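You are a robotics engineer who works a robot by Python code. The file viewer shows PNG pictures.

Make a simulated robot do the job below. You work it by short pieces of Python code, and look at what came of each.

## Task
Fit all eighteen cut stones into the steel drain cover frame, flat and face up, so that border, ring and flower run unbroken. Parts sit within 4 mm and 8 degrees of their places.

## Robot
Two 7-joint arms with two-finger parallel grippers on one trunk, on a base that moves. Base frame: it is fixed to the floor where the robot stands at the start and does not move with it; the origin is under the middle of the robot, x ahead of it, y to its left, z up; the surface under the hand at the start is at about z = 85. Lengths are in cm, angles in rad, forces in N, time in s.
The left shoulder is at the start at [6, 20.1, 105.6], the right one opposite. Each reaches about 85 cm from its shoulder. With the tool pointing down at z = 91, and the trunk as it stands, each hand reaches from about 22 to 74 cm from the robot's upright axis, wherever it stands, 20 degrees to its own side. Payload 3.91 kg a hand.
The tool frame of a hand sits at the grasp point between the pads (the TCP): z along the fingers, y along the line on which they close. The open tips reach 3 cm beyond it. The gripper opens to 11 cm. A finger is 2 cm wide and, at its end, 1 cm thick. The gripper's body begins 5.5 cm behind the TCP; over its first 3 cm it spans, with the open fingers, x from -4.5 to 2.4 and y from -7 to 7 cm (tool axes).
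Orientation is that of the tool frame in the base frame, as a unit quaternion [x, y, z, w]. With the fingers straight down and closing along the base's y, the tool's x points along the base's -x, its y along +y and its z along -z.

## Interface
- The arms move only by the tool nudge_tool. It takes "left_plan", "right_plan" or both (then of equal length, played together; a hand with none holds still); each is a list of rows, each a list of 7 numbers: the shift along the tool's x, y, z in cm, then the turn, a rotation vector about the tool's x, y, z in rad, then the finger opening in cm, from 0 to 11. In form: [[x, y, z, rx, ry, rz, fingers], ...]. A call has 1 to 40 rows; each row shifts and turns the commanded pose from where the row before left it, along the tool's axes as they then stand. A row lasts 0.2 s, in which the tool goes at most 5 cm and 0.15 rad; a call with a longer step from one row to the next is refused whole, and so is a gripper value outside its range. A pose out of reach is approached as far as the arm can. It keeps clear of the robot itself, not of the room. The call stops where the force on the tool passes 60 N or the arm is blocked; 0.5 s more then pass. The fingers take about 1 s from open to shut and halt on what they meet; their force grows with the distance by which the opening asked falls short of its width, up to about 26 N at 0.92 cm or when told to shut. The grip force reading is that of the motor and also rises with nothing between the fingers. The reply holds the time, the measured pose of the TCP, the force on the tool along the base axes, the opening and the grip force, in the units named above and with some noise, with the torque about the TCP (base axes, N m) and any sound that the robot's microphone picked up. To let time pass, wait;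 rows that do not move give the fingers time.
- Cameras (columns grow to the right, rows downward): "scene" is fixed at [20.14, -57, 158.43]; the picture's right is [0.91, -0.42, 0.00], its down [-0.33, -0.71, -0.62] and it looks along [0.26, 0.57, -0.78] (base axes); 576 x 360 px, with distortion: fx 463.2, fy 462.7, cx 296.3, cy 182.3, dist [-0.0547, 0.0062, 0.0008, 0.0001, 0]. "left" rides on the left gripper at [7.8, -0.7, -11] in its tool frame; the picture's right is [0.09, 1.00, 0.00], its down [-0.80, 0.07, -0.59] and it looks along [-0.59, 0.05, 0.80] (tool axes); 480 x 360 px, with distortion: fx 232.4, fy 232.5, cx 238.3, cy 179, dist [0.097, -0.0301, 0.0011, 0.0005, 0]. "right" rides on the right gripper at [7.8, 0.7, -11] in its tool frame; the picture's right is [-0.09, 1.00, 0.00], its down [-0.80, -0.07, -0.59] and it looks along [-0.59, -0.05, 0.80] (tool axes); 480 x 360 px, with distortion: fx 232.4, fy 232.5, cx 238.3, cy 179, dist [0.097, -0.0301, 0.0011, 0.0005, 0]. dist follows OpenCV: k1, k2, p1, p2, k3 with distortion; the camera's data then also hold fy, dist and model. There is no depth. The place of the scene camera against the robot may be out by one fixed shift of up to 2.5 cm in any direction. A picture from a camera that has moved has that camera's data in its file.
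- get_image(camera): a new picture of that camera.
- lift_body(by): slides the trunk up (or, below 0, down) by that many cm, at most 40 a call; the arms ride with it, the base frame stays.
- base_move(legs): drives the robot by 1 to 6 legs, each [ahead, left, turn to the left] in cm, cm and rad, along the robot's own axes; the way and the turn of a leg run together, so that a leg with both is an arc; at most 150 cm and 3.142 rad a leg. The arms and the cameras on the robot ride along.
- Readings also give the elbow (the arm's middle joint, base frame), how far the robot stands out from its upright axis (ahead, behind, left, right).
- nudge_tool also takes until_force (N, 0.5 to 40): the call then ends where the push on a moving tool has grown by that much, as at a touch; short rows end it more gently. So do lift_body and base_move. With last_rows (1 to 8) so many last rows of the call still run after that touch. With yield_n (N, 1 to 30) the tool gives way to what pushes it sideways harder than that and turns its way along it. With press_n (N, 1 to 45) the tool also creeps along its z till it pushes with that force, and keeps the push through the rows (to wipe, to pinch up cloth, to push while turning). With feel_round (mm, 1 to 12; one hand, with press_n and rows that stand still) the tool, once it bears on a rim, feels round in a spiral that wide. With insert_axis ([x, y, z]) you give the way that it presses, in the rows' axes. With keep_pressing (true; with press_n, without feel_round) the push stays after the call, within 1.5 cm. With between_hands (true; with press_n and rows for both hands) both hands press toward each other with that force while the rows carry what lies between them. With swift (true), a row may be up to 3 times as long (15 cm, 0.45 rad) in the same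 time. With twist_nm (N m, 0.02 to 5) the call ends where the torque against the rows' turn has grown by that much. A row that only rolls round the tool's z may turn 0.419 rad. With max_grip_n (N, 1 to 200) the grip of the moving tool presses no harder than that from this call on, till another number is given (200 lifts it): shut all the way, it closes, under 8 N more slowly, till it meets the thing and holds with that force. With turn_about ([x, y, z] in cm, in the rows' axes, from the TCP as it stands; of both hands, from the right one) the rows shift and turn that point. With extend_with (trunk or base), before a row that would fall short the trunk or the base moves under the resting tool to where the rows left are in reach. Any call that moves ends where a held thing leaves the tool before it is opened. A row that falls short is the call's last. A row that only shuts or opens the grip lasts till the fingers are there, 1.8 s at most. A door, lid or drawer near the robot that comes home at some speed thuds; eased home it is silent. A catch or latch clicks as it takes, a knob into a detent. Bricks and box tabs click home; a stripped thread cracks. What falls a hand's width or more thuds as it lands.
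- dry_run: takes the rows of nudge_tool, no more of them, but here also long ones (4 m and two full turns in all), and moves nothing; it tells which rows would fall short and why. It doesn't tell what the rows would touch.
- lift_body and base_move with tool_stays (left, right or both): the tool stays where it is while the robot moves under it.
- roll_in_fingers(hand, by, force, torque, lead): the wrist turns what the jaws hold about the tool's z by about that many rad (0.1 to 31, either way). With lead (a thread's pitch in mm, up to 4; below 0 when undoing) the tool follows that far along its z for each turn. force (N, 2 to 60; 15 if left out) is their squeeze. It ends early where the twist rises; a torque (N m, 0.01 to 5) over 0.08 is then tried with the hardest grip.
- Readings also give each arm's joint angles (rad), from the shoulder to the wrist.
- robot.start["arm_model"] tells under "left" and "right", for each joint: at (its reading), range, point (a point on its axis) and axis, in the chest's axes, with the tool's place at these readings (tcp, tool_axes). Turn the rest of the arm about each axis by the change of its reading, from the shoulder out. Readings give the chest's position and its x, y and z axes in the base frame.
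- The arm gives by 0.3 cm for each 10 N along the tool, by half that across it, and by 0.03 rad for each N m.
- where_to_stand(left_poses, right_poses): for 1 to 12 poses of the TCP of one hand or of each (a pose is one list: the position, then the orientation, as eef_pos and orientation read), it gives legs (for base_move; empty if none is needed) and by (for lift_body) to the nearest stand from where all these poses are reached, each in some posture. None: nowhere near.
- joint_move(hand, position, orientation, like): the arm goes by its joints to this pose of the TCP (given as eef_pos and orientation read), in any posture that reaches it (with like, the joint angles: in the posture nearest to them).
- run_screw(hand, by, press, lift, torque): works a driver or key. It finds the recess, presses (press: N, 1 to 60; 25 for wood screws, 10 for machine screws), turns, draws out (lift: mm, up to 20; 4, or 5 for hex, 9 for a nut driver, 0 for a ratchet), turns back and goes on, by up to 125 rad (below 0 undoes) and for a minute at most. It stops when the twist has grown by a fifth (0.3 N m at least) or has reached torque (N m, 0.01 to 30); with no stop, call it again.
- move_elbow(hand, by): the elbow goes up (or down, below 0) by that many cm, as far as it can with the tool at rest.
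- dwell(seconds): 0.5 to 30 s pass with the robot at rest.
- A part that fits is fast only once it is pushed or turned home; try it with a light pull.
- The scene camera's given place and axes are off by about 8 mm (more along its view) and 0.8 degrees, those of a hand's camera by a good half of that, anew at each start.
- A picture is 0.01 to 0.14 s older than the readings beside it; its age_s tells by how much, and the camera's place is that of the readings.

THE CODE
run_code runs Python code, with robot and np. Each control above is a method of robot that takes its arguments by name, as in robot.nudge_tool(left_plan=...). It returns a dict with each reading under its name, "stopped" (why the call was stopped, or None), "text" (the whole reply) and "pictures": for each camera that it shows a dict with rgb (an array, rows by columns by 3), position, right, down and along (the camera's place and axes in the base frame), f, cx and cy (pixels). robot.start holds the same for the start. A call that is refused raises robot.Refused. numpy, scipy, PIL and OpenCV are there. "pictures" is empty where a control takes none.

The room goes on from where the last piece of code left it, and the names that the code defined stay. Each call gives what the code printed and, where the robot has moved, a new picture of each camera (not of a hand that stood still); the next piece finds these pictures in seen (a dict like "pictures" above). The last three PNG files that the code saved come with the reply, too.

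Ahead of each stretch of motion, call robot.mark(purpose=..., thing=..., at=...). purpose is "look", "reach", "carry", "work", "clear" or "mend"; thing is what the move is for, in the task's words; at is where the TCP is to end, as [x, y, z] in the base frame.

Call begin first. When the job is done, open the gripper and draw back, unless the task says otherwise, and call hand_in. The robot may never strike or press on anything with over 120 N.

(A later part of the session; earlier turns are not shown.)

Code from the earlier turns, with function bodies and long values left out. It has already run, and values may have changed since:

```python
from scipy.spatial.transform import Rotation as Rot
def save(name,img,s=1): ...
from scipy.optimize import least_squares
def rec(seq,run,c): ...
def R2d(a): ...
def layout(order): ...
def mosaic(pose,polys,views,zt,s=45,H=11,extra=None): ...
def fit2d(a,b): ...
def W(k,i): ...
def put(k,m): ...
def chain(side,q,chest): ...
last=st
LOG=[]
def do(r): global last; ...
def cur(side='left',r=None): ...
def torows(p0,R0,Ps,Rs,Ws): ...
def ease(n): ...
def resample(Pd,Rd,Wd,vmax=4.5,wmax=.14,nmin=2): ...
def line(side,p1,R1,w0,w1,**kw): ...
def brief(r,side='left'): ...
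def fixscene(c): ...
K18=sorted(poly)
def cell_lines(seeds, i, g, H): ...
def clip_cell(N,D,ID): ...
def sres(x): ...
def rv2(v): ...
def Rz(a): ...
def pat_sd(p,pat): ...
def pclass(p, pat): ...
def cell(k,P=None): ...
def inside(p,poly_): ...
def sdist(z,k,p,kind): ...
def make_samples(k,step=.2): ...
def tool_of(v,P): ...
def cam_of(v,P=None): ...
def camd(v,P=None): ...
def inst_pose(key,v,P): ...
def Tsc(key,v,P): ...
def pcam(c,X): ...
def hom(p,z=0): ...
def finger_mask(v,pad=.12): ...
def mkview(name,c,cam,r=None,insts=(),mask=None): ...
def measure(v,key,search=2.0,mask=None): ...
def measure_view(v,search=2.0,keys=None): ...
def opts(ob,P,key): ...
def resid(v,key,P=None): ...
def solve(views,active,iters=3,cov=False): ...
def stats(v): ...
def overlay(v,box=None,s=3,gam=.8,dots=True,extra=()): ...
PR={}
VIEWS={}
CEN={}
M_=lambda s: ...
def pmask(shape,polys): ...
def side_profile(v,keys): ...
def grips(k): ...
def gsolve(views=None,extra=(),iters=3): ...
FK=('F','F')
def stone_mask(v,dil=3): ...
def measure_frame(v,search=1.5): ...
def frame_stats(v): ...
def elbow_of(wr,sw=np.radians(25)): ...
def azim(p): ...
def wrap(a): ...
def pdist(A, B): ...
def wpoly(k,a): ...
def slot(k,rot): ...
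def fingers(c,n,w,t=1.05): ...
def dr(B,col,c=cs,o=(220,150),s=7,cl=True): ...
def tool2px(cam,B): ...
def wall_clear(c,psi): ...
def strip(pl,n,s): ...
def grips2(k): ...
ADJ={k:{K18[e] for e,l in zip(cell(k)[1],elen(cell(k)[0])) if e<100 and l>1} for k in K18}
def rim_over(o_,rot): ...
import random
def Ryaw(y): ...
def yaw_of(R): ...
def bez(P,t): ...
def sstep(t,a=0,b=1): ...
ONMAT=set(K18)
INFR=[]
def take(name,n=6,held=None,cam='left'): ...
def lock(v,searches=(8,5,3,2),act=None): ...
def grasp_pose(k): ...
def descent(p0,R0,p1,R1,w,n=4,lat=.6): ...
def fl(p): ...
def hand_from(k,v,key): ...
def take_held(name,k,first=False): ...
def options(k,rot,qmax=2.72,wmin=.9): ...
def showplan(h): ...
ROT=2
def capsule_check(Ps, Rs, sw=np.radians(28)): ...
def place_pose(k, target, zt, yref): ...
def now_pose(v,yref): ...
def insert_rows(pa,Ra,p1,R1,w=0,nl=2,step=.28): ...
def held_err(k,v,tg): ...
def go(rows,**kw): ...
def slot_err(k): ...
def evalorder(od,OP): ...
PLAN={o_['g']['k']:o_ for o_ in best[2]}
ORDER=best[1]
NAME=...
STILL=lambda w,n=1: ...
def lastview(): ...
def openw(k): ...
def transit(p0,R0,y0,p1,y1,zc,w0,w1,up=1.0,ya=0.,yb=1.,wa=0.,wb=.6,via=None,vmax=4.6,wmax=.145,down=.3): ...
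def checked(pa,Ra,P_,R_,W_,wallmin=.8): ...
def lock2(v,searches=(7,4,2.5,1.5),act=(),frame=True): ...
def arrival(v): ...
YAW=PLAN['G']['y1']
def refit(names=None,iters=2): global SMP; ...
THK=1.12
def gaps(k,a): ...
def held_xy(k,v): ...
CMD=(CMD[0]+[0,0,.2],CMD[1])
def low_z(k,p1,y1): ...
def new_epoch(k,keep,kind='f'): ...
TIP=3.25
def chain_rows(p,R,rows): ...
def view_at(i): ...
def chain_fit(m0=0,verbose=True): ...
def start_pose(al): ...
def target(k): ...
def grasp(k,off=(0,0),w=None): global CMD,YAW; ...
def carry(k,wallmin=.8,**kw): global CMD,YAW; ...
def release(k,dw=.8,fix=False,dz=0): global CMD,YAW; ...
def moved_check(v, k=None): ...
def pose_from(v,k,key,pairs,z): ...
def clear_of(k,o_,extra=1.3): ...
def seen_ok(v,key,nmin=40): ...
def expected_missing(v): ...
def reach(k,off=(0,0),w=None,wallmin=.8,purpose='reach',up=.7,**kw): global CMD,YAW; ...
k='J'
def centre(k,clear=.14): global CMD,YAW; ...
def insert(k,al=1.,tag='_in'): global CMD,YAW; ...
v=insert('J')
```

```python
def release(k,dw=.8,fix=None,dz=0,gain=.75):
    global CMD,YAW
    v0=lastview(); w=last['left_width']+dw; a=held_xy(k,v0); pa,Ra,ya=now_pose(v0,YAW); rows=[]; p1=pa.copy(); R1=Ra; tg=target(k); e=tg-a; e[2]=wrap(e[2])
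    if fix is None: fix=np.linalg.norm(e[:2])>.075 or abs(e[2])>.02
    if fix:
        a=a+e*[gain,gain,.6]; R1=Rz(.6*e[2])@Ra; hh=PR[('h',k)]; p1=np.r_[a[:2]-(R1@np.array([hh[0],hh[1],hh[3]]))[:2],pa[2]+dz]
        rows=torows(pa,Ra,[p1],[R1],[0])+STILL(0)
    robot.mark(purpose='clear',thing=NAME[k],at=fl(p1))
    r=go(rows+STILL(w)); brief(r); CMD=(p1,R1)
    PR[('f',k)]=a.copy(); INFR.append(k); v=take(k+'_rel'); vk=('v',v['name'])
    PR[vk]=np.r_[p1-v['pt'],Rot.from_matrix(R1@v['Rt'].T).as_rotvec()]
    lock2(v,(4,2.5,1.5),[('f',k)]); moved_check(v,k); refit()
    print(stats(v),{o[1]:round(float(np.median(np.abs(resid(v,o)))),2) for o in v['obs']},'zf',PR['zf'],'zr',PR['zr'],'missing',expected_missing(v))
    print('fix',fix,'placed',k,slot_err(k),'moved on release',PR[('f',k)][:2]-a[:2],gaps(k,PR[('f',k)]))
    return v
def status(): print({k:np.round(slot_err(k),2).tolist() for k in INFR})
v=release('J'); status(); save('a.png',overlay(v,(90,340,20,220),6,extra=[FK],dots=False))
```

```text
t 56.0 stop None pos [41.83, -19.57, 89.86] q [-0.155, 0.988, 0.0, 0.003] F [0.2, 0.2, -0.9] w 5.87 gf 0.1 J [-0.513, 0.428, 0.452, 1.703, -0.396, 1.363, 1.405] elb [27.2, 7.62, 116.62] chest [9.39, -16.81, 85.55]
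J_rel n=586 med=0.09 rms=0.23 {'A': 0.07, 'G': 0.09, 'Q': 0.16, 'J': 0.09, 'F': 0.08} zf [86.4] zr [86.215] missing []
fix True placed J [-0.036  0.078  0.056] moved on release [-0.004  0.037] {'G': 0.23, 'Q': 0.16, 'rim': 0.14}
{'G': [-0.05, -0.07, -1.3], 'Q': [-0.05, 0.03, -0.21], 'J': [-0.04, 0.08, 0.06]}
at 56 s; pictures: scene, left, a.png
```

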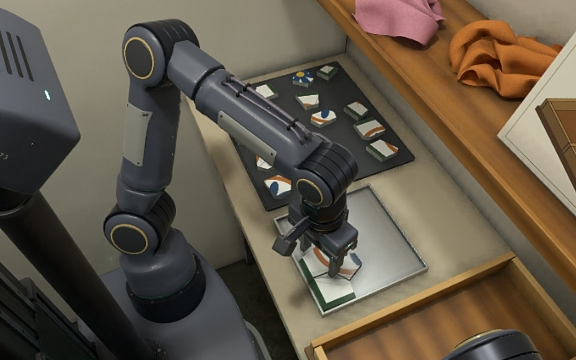

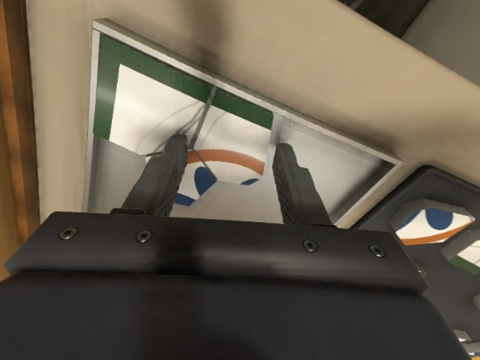

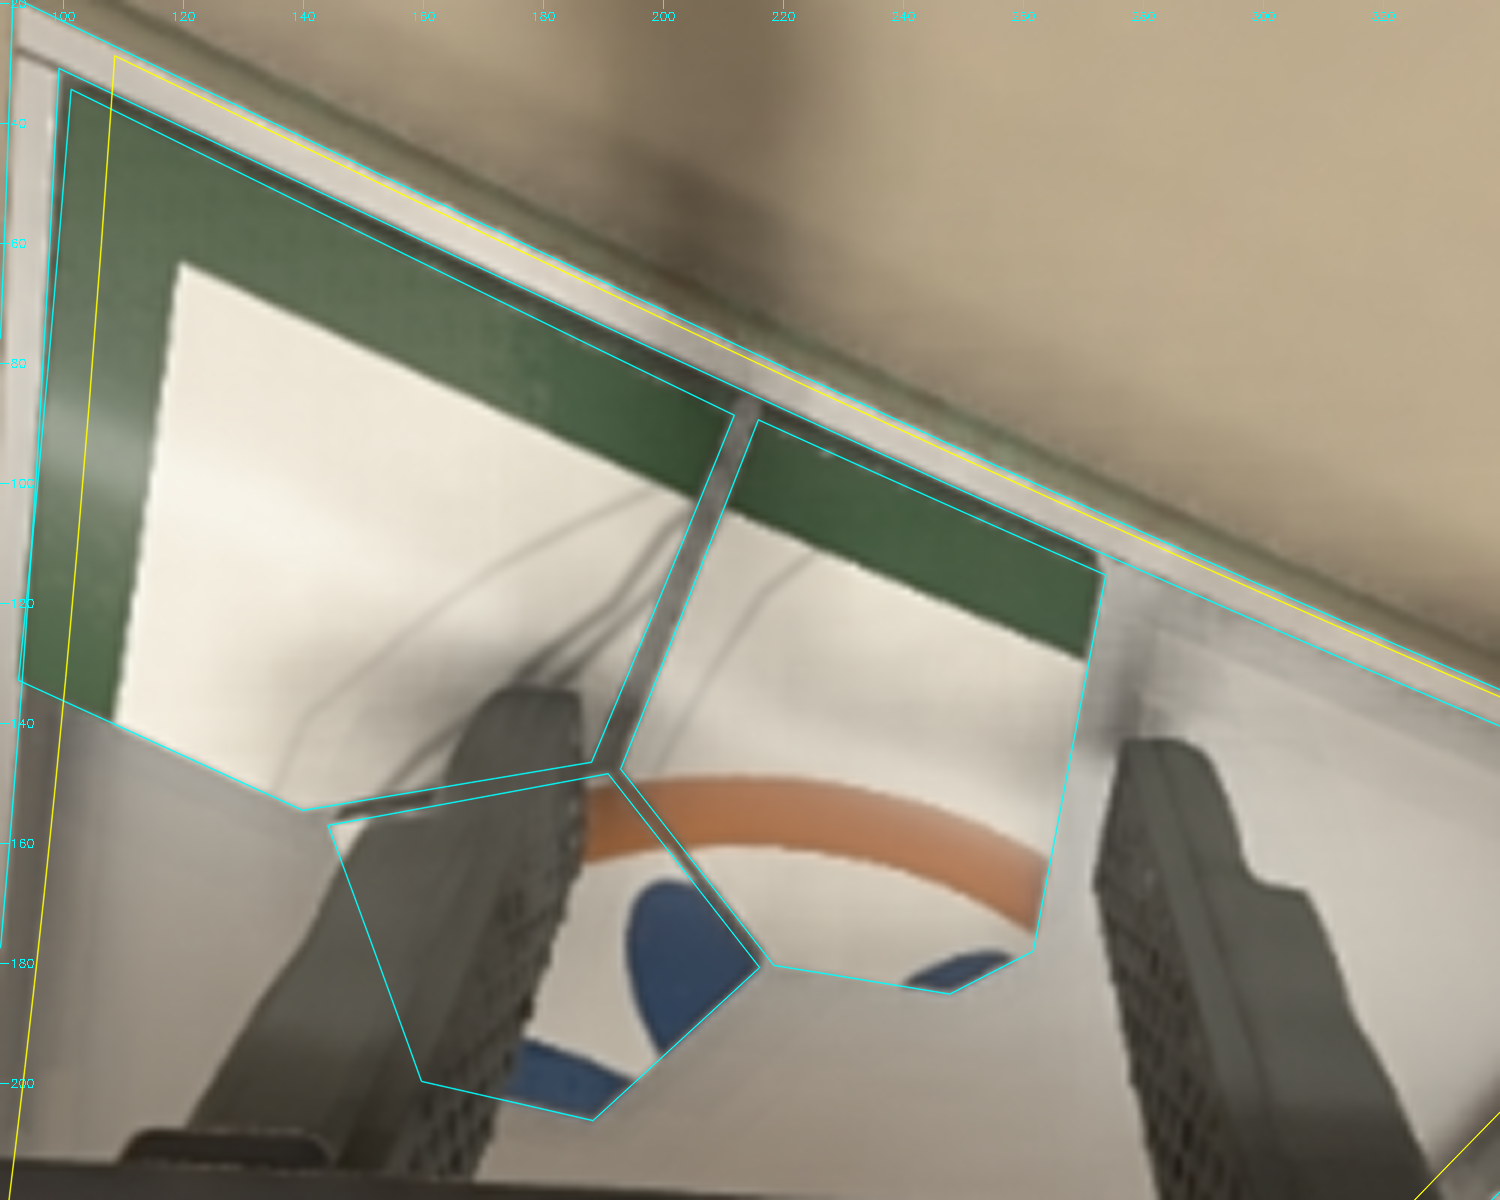

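```python
from scipy.optimize import minimize
TH_=lambda:PR[FK][2]+ROT*np.pi/2
EDG={}
for k in K18:
    Pc,E=cell(k); EDG[k]=[]
    for a,e in enumerate(E):
        u,w_=Pc[a],Pc[(a+1)%len(Pc)]; L_=np.linalg.norm(w_-u)
        EDG[k].append((K18[e] if e<100 else 'rim',np.array([(w_-u)[1],-(w_-u)[0]])/L_,u,w_))
def allocate(order,placed,dev):
    # final shifts x, entry shifts u and entry clearances c of the stones still to lay (picture axes)
    n=len(order); ix={k:i for i,k in enumerate(order)}; A=[];b=[]; g=PR['puz'][36]-.01; gr=PR['fdim'][0]-.02-PR['puz'][37]
    for k in order:
        i=ix[k]
        for o,nn,u,w_ in EDG[k]:
            if o=='rim': g0=gr
            elif o in placed: g0=g+min(nn@(dev[o][:2]+dev[o][2]*np.array([-(q-CEN[o])[1],(q-CEN[o])[0]])) for q in (u,w_))
            elif ix[o]<i: g0=g-.02
            else: continue
            for off in (0,2*n):
                r=np.zeros(5*n); r[off+2*i:off+2*i+2]=-nn
                if o in ix: r[2*ix[o]:2*ix[o]+2]=nn
                if off: r[4*n+i]=-1
                A.append(r); b.append(g0-(0 if off else .08))
    A=np.array(A);b=np.array(b)
    def f(z): return np.r_[.45*z[:2*n],.45*(z[2*n:4*n]-z[:2*n]),(.26-z[4*n:]),30*np.minimum(0,A@z+b)]
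    def jac(z):
        J=np.zeros((5*n,5*n)); I=np.eye(2*n); J[:2*n,:2*n]=.45*I; J[2*n:4*n,:2*n]=-.45*I; J[2*n:4*n,2*n:4*n]=.45*I; J[4*n:,4*n:]=-np.eye(n)
        return np.r_[J,30*A*((A@z+b)<0)[:,None]]
    z=least_squares(f,np.zeros(5*n),jac,method='lm').x
    return {k:(z[2*i:2*i+2],z[2*n+2*i:2*n+2*i+2],z[4*n+i]) for k,i in ix.items()}
def devs(): return {k:np.r_[R2d(-TH_())@(PR[('f',k)]-slot(k,ROT))[:2],wrap(PR[('f',k)][2]-TH_())] for k in INFR}
DIRS=np.array([[np.cos(a),np.sin(a)] for a in np.arange(0,6.28,.1)])
from functools import lru_cache
@lru_cache(None)
def enclosed(k,pl):
    N=np.array([nn for o,nn,_,_ in EDG[k] if o=='rim' or o in pl])
    if not len(N): return 0
    m=(-(DIRS@N.T)).min(1).max(); return float(np.clip((.5-m)/.5,0,1.3))
OP={k:options(k,ROT) for k in ONMAT if k!='R'}; OP['R']=[PLAN['R']]
for k in OP:
    for o_ in OP[k]: o_['block']=o_['block']-{'J'}
def evalrest(od):
    placed=set(INFR); rem=set(od); prev=[(0.,CMD[0][:2],YAW,[])]; pen=0
    for k in od:
        rem.discard(k)
        if not ADJ[k]&placed: pen+=60
        pen+=9*enclosed(k,frozenset(placed&ADJ[k])); nxt=[]
        for o_ in OP[k]:
            own=o_['own']+(200 if o_['block']&rem else 0)+(2 if (o_['rim'] or o_['over']&placed) else 0)
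            c,h=min(((c+max(np.hypot(p[0]-o_['c0'][0],p[1]-o_['c0'][1])/4.5,abs(y-o_['y0'])/.14),h) for c,p,y,h in prev),key=lambda t:t[0])
            nxt.append((c+own,o_['c1'],o_['y1'],h+[o_]))
        prev=nxt; placed.add(k)
    c,_,_,h=min(prev,key=lambda t:t[0]); return c+pen,h
od0=[k for k in ORDER if k in ONMAT]; outs=[(evalrest(od0)[0],od0,evalrest(od0)[1])]
for sd_ in range(4):
    random.seed(sd_); od=od0[:]; c,h=evalrest(od); best=(c,od,h); NI=15000
    for it in range(NI):
        T=14*(1-it/NI)**2+.3; n_=od[:]; i,j=random.sample(range(len(od)),2); u=random.random()
        if u<.35: n_[i],n_[j]=n_[j],n_[i]
        elif u<.7: n_.insert(j,n_.pop(i))
        else:
            L_=random.randint(2,4); seg=n_[i:i+L_]; del n_[i:i+L_]; j=min(j,len(n_)); n_[j:j]=seg
        c2_,h2=evalrest(n_)
        if c2_<c or random.random()<np.exp((c-c2_)/T):
            od,c,h=n_,c2_,h2
            if c<best[0]: best=(c,od,h)
    outs.append(best)
for b_ in outs:
    al=allocate(b_[1],set(INFR),devs()); print(round(b_[0]),''.join(b_[1]),[round(float(al[k][2]),2) for k in b_[1]],'max dev %.2f'%max(np.linalg.norm(al[k][0]) for k in al))
best=min(outs,key=lambda b:b[0]); showplan(best[2])
```

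```text
565 HCABKIRONLEPDMF [0.23, 0.14, 0.25, 0.15, 0.23, 0.15, 0.15, 0.15, 0.12, 0.13, 0.15, 0.14, 0.15, 0.13, 0.15] max dev 0.06
526 FLIBROECAHDMNKP [0.18, 0.2, 0.22, 0.21, 0.16, 0.21, 0.14, 0.14, 0.17, 0.21, 0.22, 0.15, 0.17, 0.18, 0.15] max dev 0.06
527 FLIRMBKCEPHDONA [0.18, 0.2, 0.22, 0.17, 0.23, 0.22, 0.24, 0.14, 0.15, 0.22, 0.14, 0.23, 0.15, 0.15, 0.16] max dev 0.08
530 FLIBROMCKEPDANH [0.18, 0.2, 0.22, 0.22, 0.15, 0.21, 0.23, 0.14, 0.23, 0.15, 0.22, 0.2, 0.16, 0.15, 0.14] max dev 0.07
526 FLIBROECAHDMNKP [0.18, 0.2, 0.22, 0.21, 0.16, 0.21, 0.14, 0.14, 0.17, 0.21, 0.22, 0.15, 0.17, 0.18, 0.15] max dev 0.06
   F 4 vtx m0.77 u0.6 0.74 yaw -5 -> -180 q 0.3 -2.1 wall 23.1 blk set() rim True over set() [ 48.413 -25.777]
   L 2 vtx m0.79 u-1.1 0.52 yaw -86 -> 17 q -1.6 1.3 wall 2.8 blk set() rim True over set() [ 39.679 -14.874]
   I 4 vtx m0.80 u0.2 0.93 yaw 95 -> 0 q 1.4 0.9 wall 2.5 blk set() rim True over set() [ 53.099 -25.896]
   B 2 vtx m0.67 u0.2 0.84 yaw -46 -> -39 q -0.5 0.1 wall 19.9 blk set() rim True over {'I'} [ 56.398 -22.047]
   R (1, 3) par6 0.61 yaw 24 -> 85 q 0.1 2.3 wall 0.3 blk {'Q'} rim True over {'I'} [ 56.643 -26.098]
   O (0, 4) par8 0.55 yaw 93 -> 2 q 1.8 0.8 wall 4.5 blk set() rim False over {'B'} [ 56.574 -17.392]
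   E 3 vtx m0.75 u-0.8 0.67 yaw 92 -> 89 q 1.3 2.2 wall 2.8 blk set() rim True over set() [ 55.603 -12.064]
   C (0, 3) par7 0.6 yaw 90 -> 92 q 1.5 2.5 wall 13.7 blk set() rim True over set() [41.142 -9.93 ]
   A 2 vtx m0.77 u0.5 0.79 yaw 97 -> -3 q 2.2 0.9 wall 28.7 blk set() rim False over {'F', 'I'} [ 50.934 -22.301]
   H 3 vtx m0.78 u-0.4 0.83 yaw -53 -> 27 q -1.0 1.4 wall 7.6 blk set() rim False over {'C'} [ 45.177 -14.09 ]
   D (1, 3) par3 0.84 yaw -4 -> 93 q -0.3 2.5 wall 7.7 blk {'C', 'E'} rim False over {'O'} [ 51.414 -17.946]
   M 5 vtx m0.81 u-0.2 0.93 yaw 88 -> -19 q 1.3 0.6 wall 1.7 blk {'R'} rim False over {'H'} [ 47.435 -17.751]
   N (0, 3) par1 0.96 yaw 5 -> -99 q 0.4 -1.0 wall 6.2 blk {'O'} rim False over {'E'} [ 50.427 -10.551]
   K 0 vtx m0.88 u-0.1 0.97 yaw -100 -> 85 q -1.7 2.3 wall 10.1 blk set() rim False over {'N', 'E', 'O', 'M', 'H'} [ 51.146 -14.572]
   P (1, 3) par5 0.7 yaw 103 -> -3 q 1.8 0.7 wall 3.7 blk set() rim True over {'H'} [ 45.482 -10.263]
at 56 s; pictures: none, as the robot has not moved
```

```python
PLAN.update({o_['g']['k']:o_ for o_ in best[2]}); ORDER=list(INFR)+best[1]
def allocate(order,placed,dev):
    n=len(order); ix={k:i for i,k in enumerate(order)}; A=[];b=[]; g=PR['puz'][36]-.01; gr=PR['fdim'][0]-.02-PR['puz'][37]
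    for k in order:
        i=ix[k]
        for o,nn,u,w_ in EDG[k]:
            if o=='rim': g0=gr
            elif o in placed: g0=g+min(nn@(dev[o][:2]+dev[o][2]*np.array([-(q-CEN[o])[1],(q-CEN[o])[0]])) for q in (u,w_))
            elif ix[o]<i: g0=g-.02
            else: continue
            for off in (0,2*n):
                r=np.zeros(5*n); r[off+2*i:off+2*i+2]=-nn
                if o in ix: r[2*ix[o]:2*ix[o]+2]=nn
                if off: r[4*n+i]=-1
                A.append(r); b.append(g0-(0 if off else .07))
    A=np.array(A);b=np.array(b); ar=np.arange(n)
    def f(z): return np.r_[.3*z[:2*n],.35*(z[2*n:4*n]-z[:2*n]),.12*np.exp(-(z[4*n:]-.15)/.06),30*np.minimum(0,A@z+b)]
    def jac(z):
        J=np.zeros((5*n,5*n)); I=np.eye(2*n); J[:2*n,:2*n]=.3*I; J[2*n:4*n,:2*n]=-.35*I; J[2*n:4*n,2*n:4*n]=.35*I; J[4*n+ar,4*n+ar]=-2*np.exp(-(z[4*n:]-.15)/.06)
        return np.r_[J,30*A*((A@z+b)<0)[:,None]]
    z=least_squares(f,np.r_[np.zeros(4*n),np.full(n,.1)],jac,method='lm').x
    return {k:(z[2*i:2*i+2],z[2*n+2*i:2*n+2*i+2],z[4*n+i]) for k,i in ix.items()}
def aims(k):
    al=allocate([o for o in ORDER if o not in INFR],set(INFR),devs())[k]; s=slot(k,ROT); R=R2d(TH_())
    return s+np.r_[R@al[0],0],s+np.r_[R@al[1],0],al[2]
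al=allocate([o for o in ORDER if o not in INFR],set(INFR),devs()); print({k:(np.round(a[0],2).tolist(),np.round(a[1]-a[0],2).tolist(),round(float(a[2]),2)) for k,a in al.items()})
def target(k): return aims(k)[1]
k='F'; reach(k); grasp(k); v=carry(k); print(expected_missing(v),gaps(k,held_xy(k,v))); save('a.png',overlay(v,s=3,extra=[FK]))
```

```text
{'F': ([0.04, 0.02], [-0.11, -0.08], 0.19), 'L': ([0.07, 0.02], [-0.13, -0.18], 0.2), 'I': ([0.03, 0.03], [-0.07, -0.12], 0.22), 'B': ([-0.01, -0.04], [0.09, -0.06], 0.21), 'R': ([0.01, -0.01], [0.01, -0.01], 0.15), 'O': ([-0.07, 0.03], [0.14, -0.12], 0.21), 'E': ([-0.07, -0.01], [0.08, 0.02], 0.15), 'C': ([0.0, -0.02], [-0.09, 0.05], 0.16), 'A': ([-0.03, 0.08], [0.06, -0.09], 0.18), 'H': ([0.04, 0.02], [-0.16, -0.07], 0.21), 'D': ([-0.1, 0.05], [0.12, -0.05], 0.22), 'M': ([0.01, 0.05], [-0.08, -0.06], 0.17), 'N': ([-0.04, -0.05], [0.02, 0.09], 0.18), 'K': ([-0.01, 0.0], [-0.01, 0.0], 0.19), 'P': ([-0.01, 0.01], [-0.01, 0.01], 0.15)}
10 rows {'shelf': 4.1, 'wall': 23.1, 'elbow': 13.7, 'q7': 1.4} every row is in reach
t 58.4 stop None pos [49.45, 1.89, 90.8] q [0.05, 0.999, 0.001, 0.003] F [0.8, -0.3, -0.4] w 6.18 gf 0.0 J [-0.031, 0.183, 0.309, 1.71, -0.394, 1.388, 0.335] elb [21.34, 14.82, 116.64] chest [9.39, -16.77, 85.55]
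F_pre n=466 med=0.10 rms=0.33 arrival err [ 0.031  0.107 -0.004] rot [-0.    -0.004  0.002] vcorr [-0.016 -0.064 -0.004 -0.001  0.     0.001] stone moved [ 0.001 -0.003 -0.001] missing []
t 60.7 stop None pos [49.5, 1.69, 89.28] q [0.049, 0.999, 0.002, 0.0] F [-0.1, 0.9, -0.3] w 4.81 gf 13.0 J [-0.028, 0.197, 0.304, 1.742, -0.401, 1.349, 0.346] elb [21.83, 14.76, 116.79] chest [9.39, -16.77, 85.55]
F_grip n=431 med=0.10 rms=0.39 arrival err [ 0.027 -0.053  0.036] rot [0.002 0.001 0.002] vcorr [-0.002 -0.036  0.065  0.001 -0.    -0.   ] held [-0.467  0.4   -0.001  2.772  0.008 -0.   ] change [-0.094 -0.031  0.001  0.051  0.008 -0.   ] width model 4.91 105 0.08
26 rows {'shelf': 4.0, 'wall': 17.8, 'elbow': 13.6, 'q7': 2.12} every row is in reach
t 66.0 stop None pos [48.4, -25.77, 90.61] q [1.0, -0.008, -0.002, 0.001] F [-1.3, -0.1, -0.6] w 4.83 gf 12.9 J [-0.326, 0.817, 0.901, 1.344, -0.745, 1.609, -1.899] elb [38.89, 3.9, 109.92] chest [9.42, -16.82, 85.6]
F_hov n=207 med=0.10 rms=0.23 {'G': (27, 0.09), 'Q': (29, 0.06), 'J': (24, 0.07), 'F': (53, 0.11)} {10: (6, -0.14), 11: (1, -1.56), 30: (24, 0.0), 31: (22, -0.26)}
arrival err [-0.005  0.024 -0.001] rot [-0.001  0.003  0.001] vcorr [0.06  0.    0.044 0.001 0.    0.   ] held [-0.461  0.401 -0.002  2.801  0.008  0.008] change [ 0.006  0.    -0.     0.028  0.004  0.008] err [ 0.013  0.022  0.063  1.62  -0.336 -0.402]
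[] {'G': 0.26, 'Q': 0.17, 'rim': 0.25}
at 66 s; pictures: scene, left, a.png
```

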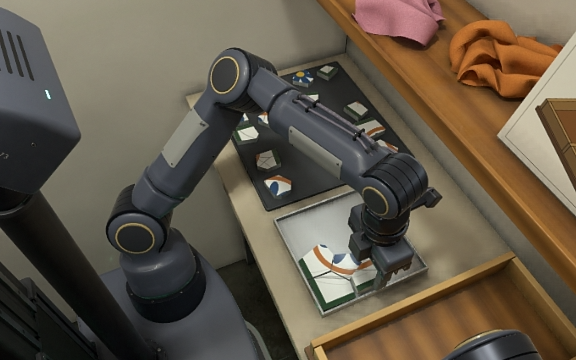

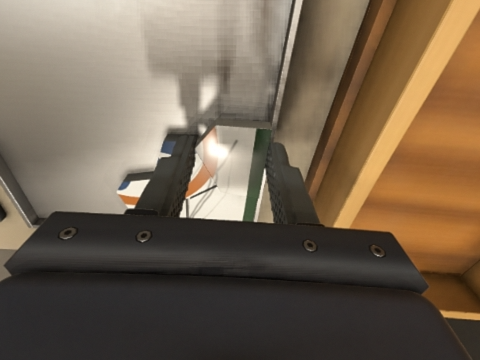

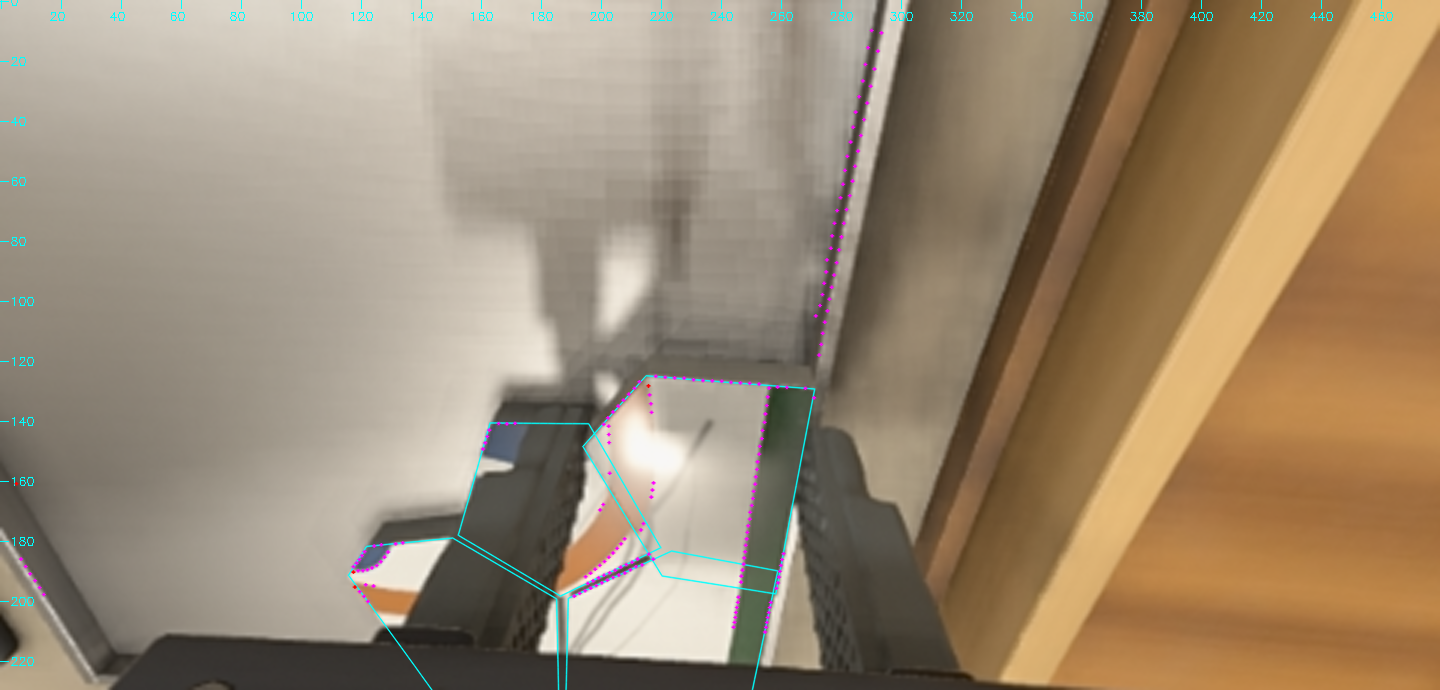

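```python
def swivel_of(r):
    p,R=cur('left',r); wr=p-20.5*R[:,2]; sh=np.array(r['chest position'])+[6.03,20.1,0]; d=wr-sh; e=d/np.linalg.norm(d); up=np.array([0,0,1.])-e*e[2]; up/=np.linalg.norm(up); o_=np.array(r['left_elbow'])-sh
    return np.degrees(np.arctan2(o_@np.cross(up,e),o_@up))
print([(round(swivel_of(r)),r['left_joint angles'][6],round(r['left_eef_pos'][0]),round(r['left_eef_pos'][1])) for r in LOG[3::2]])
def release(k,dw=.8,fix=None,dz=0,gain=.9):
    global CMD,YAW
    v0=lastview(); w=last['left_width']+dw; a=held_xy(k,v0); pa,Ra,ya=now_pose(v0,YAW); rows=[]; p1=pa.copy(); R1=Ra; tg=aims(k)[0]; e=tg-a; e[2]=wrap(e[2])
    if fix is None: fix=np.linalg.norm(e[:2])>.07 or abs(e[2])>.02
    if fix:
        a=a+e*[gain,gain,.6]; R1=Rz(.6*e[2])@Ra; hh=PR[('h',k)]; p1=np.r_[a[:2]-(R1@np.array([hh[0],hh[1],hh[3]]))[:2],pa[2]+dz]
        rows=torows(pa,Ra,[p1],[R1],[0])+STILL(0)
    robot.mark(purpose='clear',thing=NAME[k],at=fl(p1))
    r=go(rows+STILL(w)); brief(r); CMD=(p1,R1)
    PR[('f',k)]=a.copy(); INFR.append(k); v=take(k+'_rel'); vk=('v',v['name'])
    PR[vk]=np.r_[p1-v['pt'],Rot.from_matrix(R1@v['Rt'].T).as_rotvec()]
    lock2(v,(4,2.5,1.5),[('f',k)]); moved_check(v,k); refit()
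    print(stats(v),{o[1]:round(float(np.median(np.abs(resid(v,o)))),2) for o in v['obs']},'zf',PR['zf'],'zr',PR['zr'],'missing',expected_missing(v))
    print('slide',e*fix,'placed',k,slot_err(k),'off aim',PR[('f',k)][:2]-tg[:2],gaps(k,PR[('f',k)]))
    return v
def seat(k,al=.8):
    v=lastview(); e=held_err(k,v,target(k)); assert seen_ok(v,('h',k),30) and not expected_missing(v) and np.abs(e[4:]).max()<1.5
    if np.linalg.norm(e[:2])>.16: centre(k)
    v=insert(k,al)
    F=last['left_wrist_force']; T=last['left_torque']
    assert v['stop'] is None and v['hr']<.22 and F[2]<1.5 and np.hypot(T[0],T[1])<.09,'contact?'
    v=release(k); status(); return v
v=seat('F'); save('a.png',overlay(v,(100,340,60,230),6,extra=[FK],dots=False))
```

```text
[(28, -0.056, 52, 9), (28, 1.178, 41, -25), (29, 1.178, 41, -25), (39, -0.913, 67, 19), (31, 0.745, 46, -23), (31, 0.752, 46, -23), (36, -0.415, 58, 1), (40, -1.723, 57, 5), (27, 1.4, 42, -20), (27, 1.398, 42, -20), (29, 0.335, 49, 2), (52, -1.899, 48, -26)]
t 67.5 stop None pos [48.53, -25.77, 89.8] q [1.0, -0.011, 0.0, -0.003] F [-0.3, -0.1, -0.3] w 4.83 gf 12.2 J [-0.325, 0.827, 0.892, 1.36, -0.756, 1.593, -1.897] elb [38.81, 3.77, 109.79] chest [9.42, -16.83, 85.6]
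stone move [-0.02  -0.02  -0.875] torque [0.0, 0.01, -0.02] F_in n=209 med=0.09 rms=0.34 {'G': 0.07, 'Q': 0.05, 'J': 0.08, 'F': 0.19}
arrival err [ 0.073 -0.024 -0.066] rot [ 0.006 -0.001 -0.005] vcorr [ 0.17  -0.044 -0.077 -0.001 -0.     0.001] err [ 0.075 -0.005 -0.292  0.673 -0.565 -0.805] {'G': 0.32, 'Q': 0.23, 'rim': 0.21} TCP over tops 3.28
t 68.8 stop None pos [48.22, -25.85, 89.79] q [1.0, -0.007, 0.004, -0.002] F [0.3, -0.6, 0.2] w 5.63 gf 0.0 J [-0.326, 0.82, 0.89, 1.374, -0.756, 1.583, -1.881] elb [38.86, 3.84, 110.05] chest [9.42, -16.83, 85.6]
F_rel n=269 med=0.11 rms=0.28 {'G': 0.12, 'Q': 0.07, 'J': 0.08, 'F': 0.21} zf [86.437] zr [86.241] missing []
slide [-0.185 -0.07   0.005] placed F [-0.049  0.03  -0.414] off aim [-0.035  0.064] {'G': 0.14, 'Q': 0.16, 'rim': 0.2}
{'G': [-0.06, -0.07, -1.3], 'Q': [-0.06, 0.04, -0.23], 'J': [-0.05, 0.08, 0.07], 'F': [-0.05, 0.03, -0.41]}
at 69 s; pictures: scene, left, a.png
```

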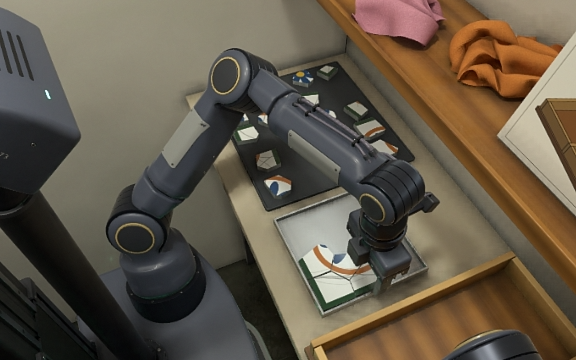

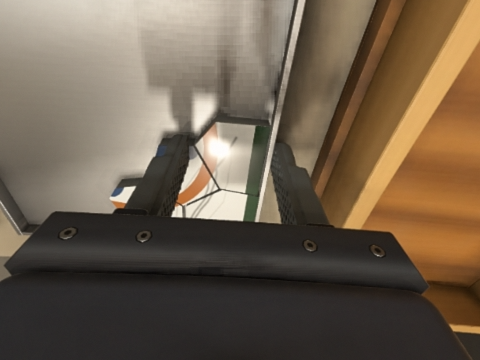

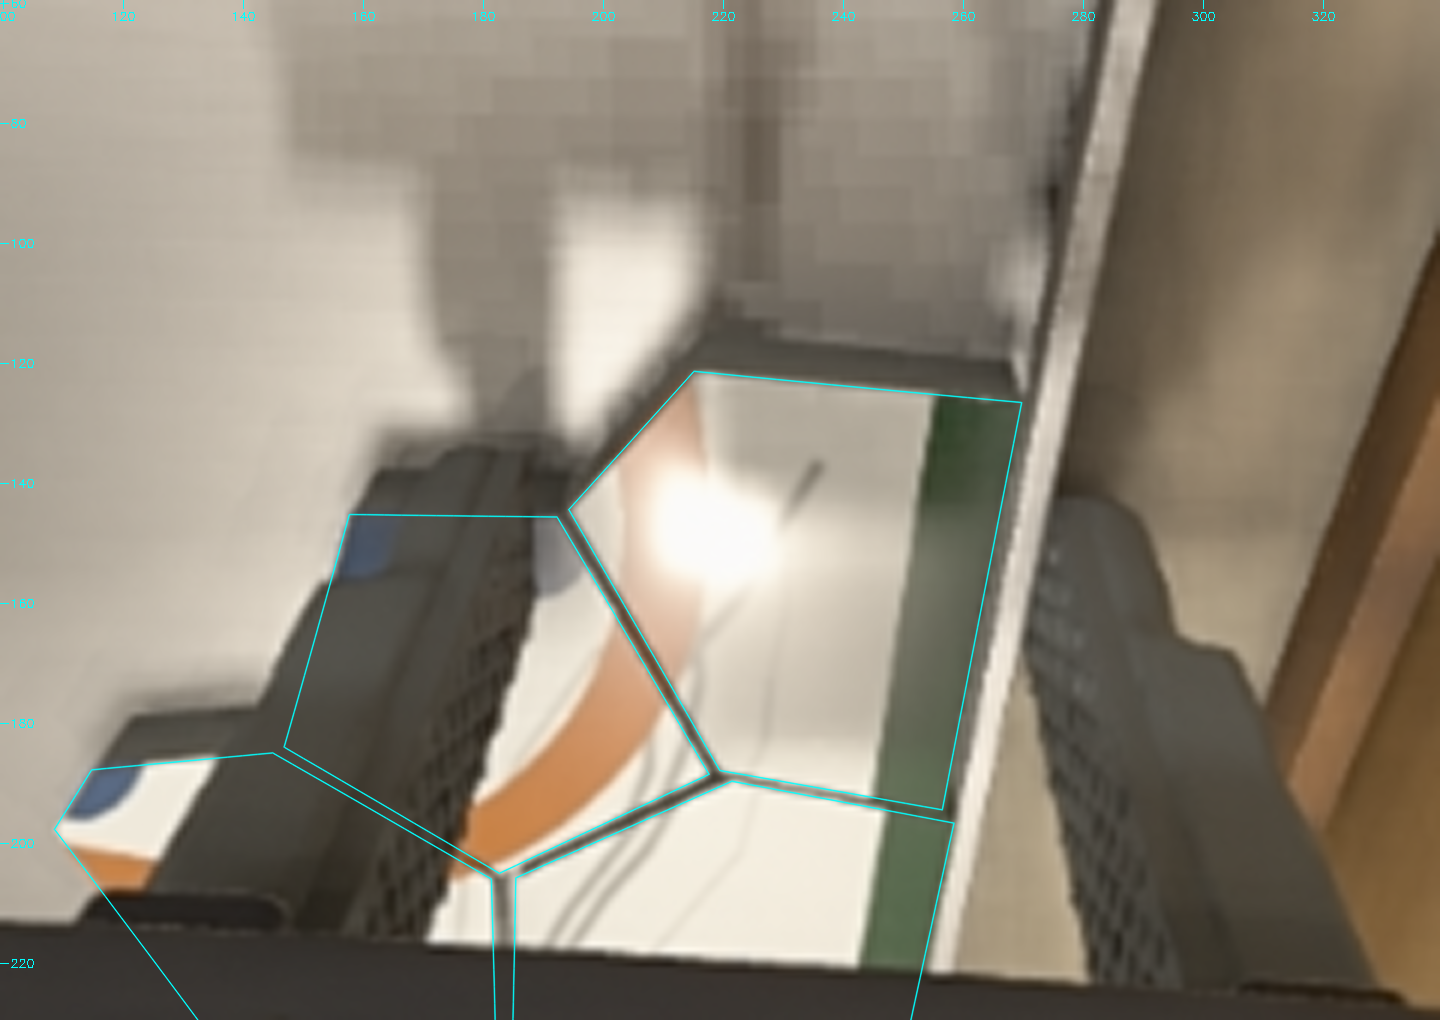

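```python
def capsule_check(Ps,Rs):
    sh=wl=el=1e9;q=0
    for p,R in zip(Ps,Rs):
        wr=p-20.5*R[:,2]; e=elbow_of(wr,np.radians(28)); s=np.linspace(0,1,16)[:,None]; F=wr+(e-wr)*s; rad=3.7+1.8*s[:,0]
        dx=np.maximum(54.6+.027*F[:,1]-F[:,0],0); dz=np.maximum(117.3-F[:,2],0); sh=min(sh,(np.hypot(dx,dz)-rad).min())
        wl=min(wl,wall_clear(p[:2],yaw_of(R)+np.pi)); d=wr-e; q7=wrap(yaw_of(R)-np.arctan2(d[1],d[0])); q=max(q,abs(q7))
        e=elbow_of(wr,np.radians(36+9*max(0,-q7))); el=min(el,34.5-.03*(e[0]-40)-e[1]-6.8)
    return dict(shelf=round(float(sh),1),wall=round(float(wl),1),elbow=round(float(el),1),q7=round(float(q),2))
def fetch(k,rk={},ck={}):
    reach(k,**rk); grasp(k); v=carry(k,**ck); print(expected_missing(v),gaps(k,held_xy(k,v)),'entry clearance',aims(k)[2]); return v
v=fetch('L'); save('a.png',np.vstack([overlay(VIEWS['L_pre'],s=3),overlay(v,s=3,extra=[FK])]))
```

```text
17 rows {'shelf': 1.5, 'wall': 2.7, 'elbow': 4.6, 'q7': 2.11} every row is in reach
t 73.1 stop None pos [59.95, 20.86, 90.9] q [0.688, 0.725, -0.001, 0.0] F [0.0, -0.1, 0.3] w 6.37 gf 0.1 J [0.496, 0.466, 0.541, 1.169, -0.581, 1.566, -1.52] elb [28.59, 20.82, 111.44] chest [9.57, -16.61, 85.63]
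L_pre n=442 med=0.09 rms=0.26 arrival err [0.18  0.039 0.009] rot [-0.001  0.001  0.   ] vcorr [-0.011 -0.038  0.062  0.001  0.     0.001] stone moved [ 0.01  -0.004  0.001] missing []
t 75.6 stop None pos [59.89, 20.57, 89.45] q [0.688, 0.726, 0.0, 0.0] F [0.6, -1.3, 2.0] w 5.0 gf 10.1 J [0.508, 0.466, 0.536, 1.215, -0.581, 1.518, -1.511] elb [28.51, 20.53, 111.51] chest [9.56, -16.62, 85.64]
L_grip n=380 med=0.07 rms=0.24 arrival err [ 0.089 -0.064  0.097] rot [ 0.002 -0.001  0.   ] vcorr [ 0.027 -0.025  0.042  0.002  0.002  0.001] held [-0.931 -0.318  2.809  2.873  0.004 -0.004] change [-0.073  0.018 -0.012  0.07   0.004 -0.004] width model 5.10 63 0.07
18 rows {'shelf': 1.5, 'wall': 2.8, 'elbow': 4.2, 'q7': 1.61} every row is in reach
t 79.8 stop None pos [39.68, -14.8, 90.86] q [-0.157, 0.988, 0.001, 0.0] F [0.5, -0.6, -1.3] w 5.02 gf 10.1 J [-0.297, 0.291, 0.634, 1.824, -0.38, 1.391, 1.374] elb [24.57, 11.97, 116.89] chest [9.47, -16.77, 85.71]
L_hov n=674 med=0.10 rms=0.21 {'A': (42, 0.09), 'G': (154, 0.09), 'Q': (117, 0.1), 'J': (78, 0.09), 'F': (95, 0.25), 'L': (56, 0.06)} {10: (2, 0.07), 11: (2, -1.08), 22: (33, -0.2), 23: (55, -0.28), 30: (3, -0.08)}
arrival err [ 0.04  -0.103 -0.003] rot [-0.     0.003 -0.001] vcorr [ 0.14   0.025  0.019  0.    -0.001 -0.001] held [-0.957 -0.367  2.8    2.922  0.012  0.01 ] change [-0.026 -0.049 -0.008  0.048  0.01   0.011] err [ 0.074 -0.139 -0.533  1.605  0.497  0.842]
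[] {'J': 0.02, 'rim': 0.3} entry clearance 0.19912183082796386
at 80 s; pictures: scene, left, a.png
```

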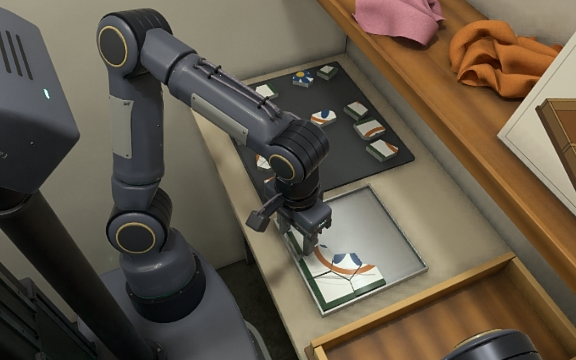

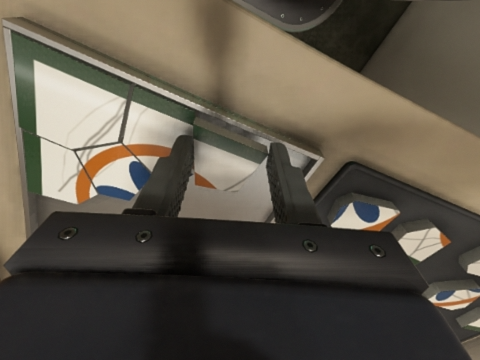

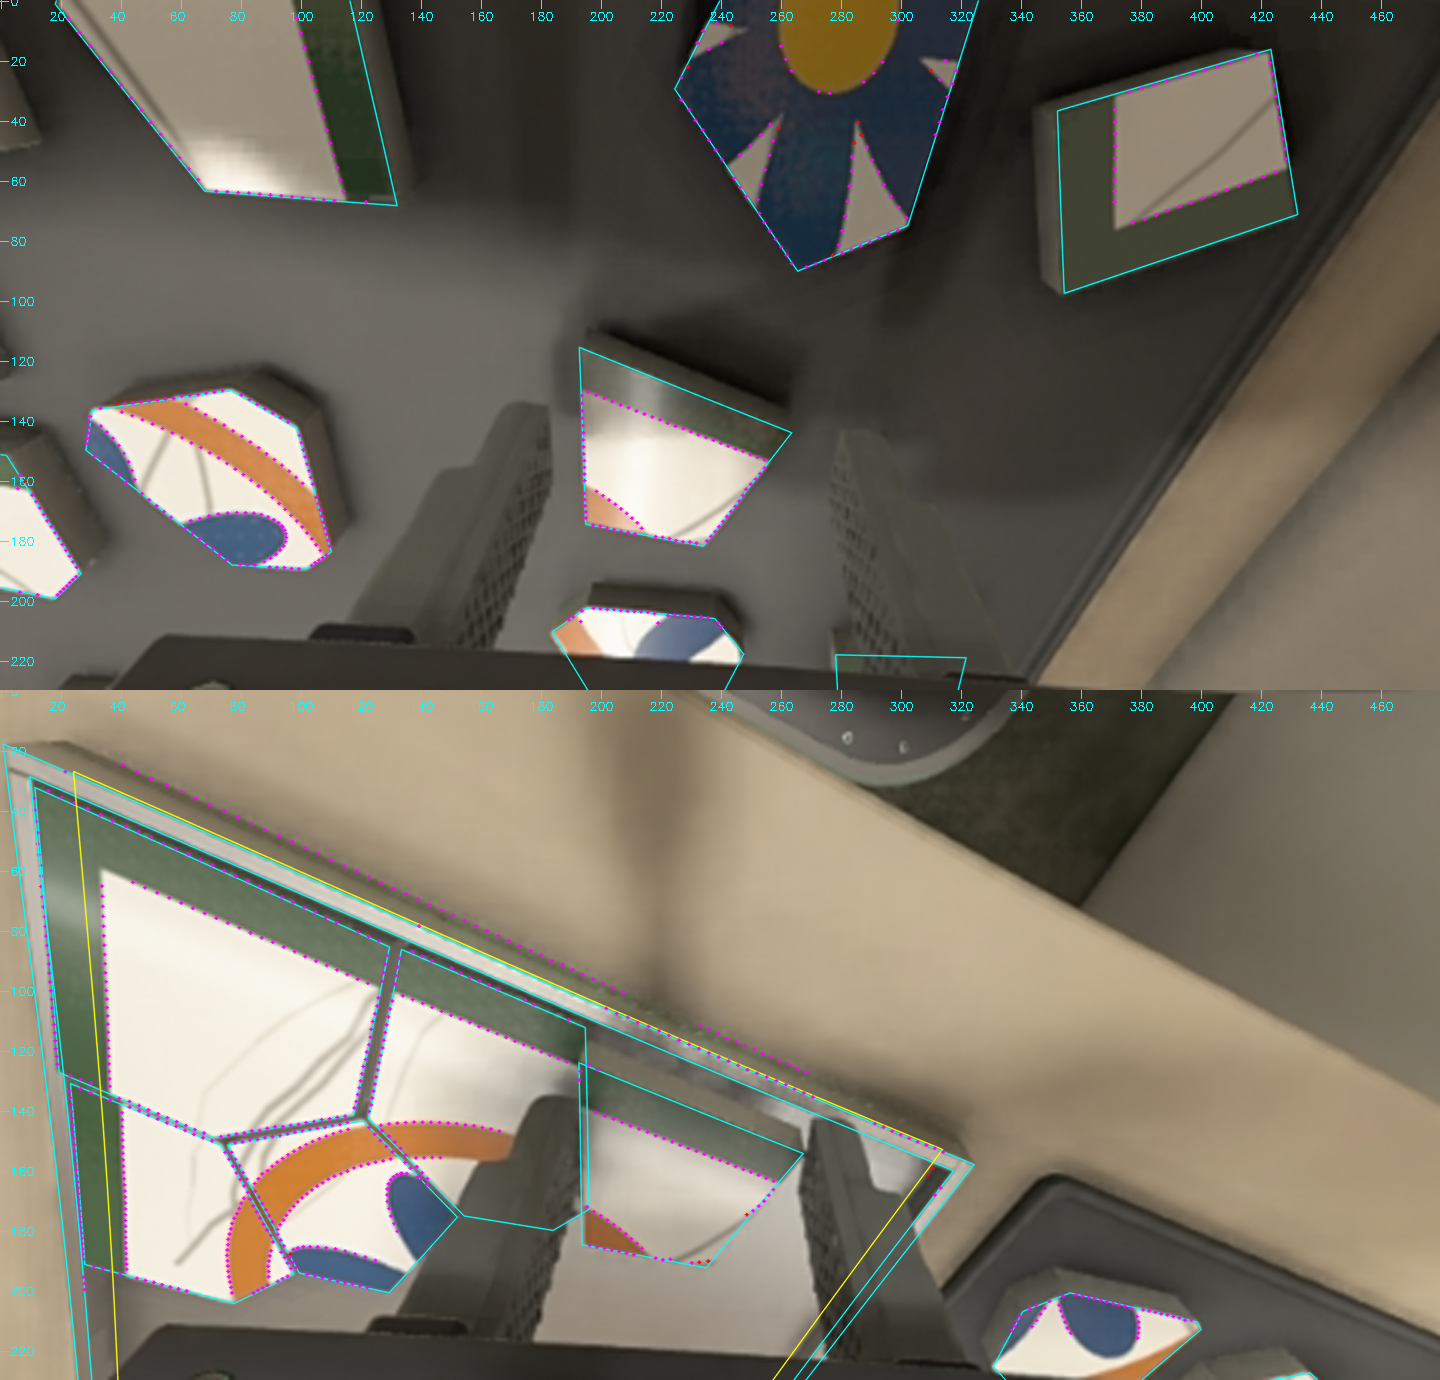

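```python
v=seat('L'); save('a.png',overlay(v,(100,340,60,230),6,extra=[FK],dots=False))
```

```text
t 81.3 stop None pos [39.45, -14.58, 89.91] q [-0.162, 0.987, -0.001, 0.001] F [1.4, 0.1, 0.0] w 5.02 gf 10.1 J [-0.29, 0.283, 0.627, 1.862, -0.384, 1.353, 1.382] elb [24.29, 12.2, 116.9] chest [9.47, -16.77, 85.71]
stone move [-0.075  0.111 -0.977] torque [0.01, -0.02, 0.01] L_in n=561 med=0.10 rms=0.22 {'A': 0.08, 'G': 0.08, 'Q': 0.11, 'J': 0.1, 'F': 0.27, 'L': 0.06}
arrival err [-0.097  0.179  0.027] rot [-0.004 -0.004  0.   ] vcorr [-0.05   0.088  0.052 -0.001 -0.002 -0.002] err [-0.086  0.168 -0.001  0.663  0.08   1.046] {'J': 0.38, 'rim': 0.16} TCP over tops 3.38
t 83.0 stop None pos [39.2, -14.88, 89.95] q [-0.161, 0.987, 0.0, 0.002] F [-0.1, -0.7, 0.1] w 5.84 gf 0.0 J [-0.302, 0.29, 0.628, 1.857, -0.387, 1.356, 1.395] elb [24.41, 11.98, 117.17] chest [9.47, -16.77, 85.71]
L_rel n=549 med=0.10 rms=0.21 {'A': 0.06, 'G': 0.08, 'Q': 0.1, 'J': 0.11, 'F': 0.2, 'L': 0.07} zf [86.444] zr [86.241] missing []
slide [-0.046 -0.347  0.   ] placed L [-0.085  0.146 -0.072] off aim [-0.008  0.156] {'J': 0.22, 'rim': 0.1}
{'G': [-0.06, -0.06, -1.34], 'Q': [-0.06, 0.04, -0.29], 'J': [-0.04, 0.08, 0.13], 'F': [-0.06, 0.03, -0.51], 'L': [-0.09, 0.15, -0.07]}
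at 83 s; pictures: scene, left, a.png
```

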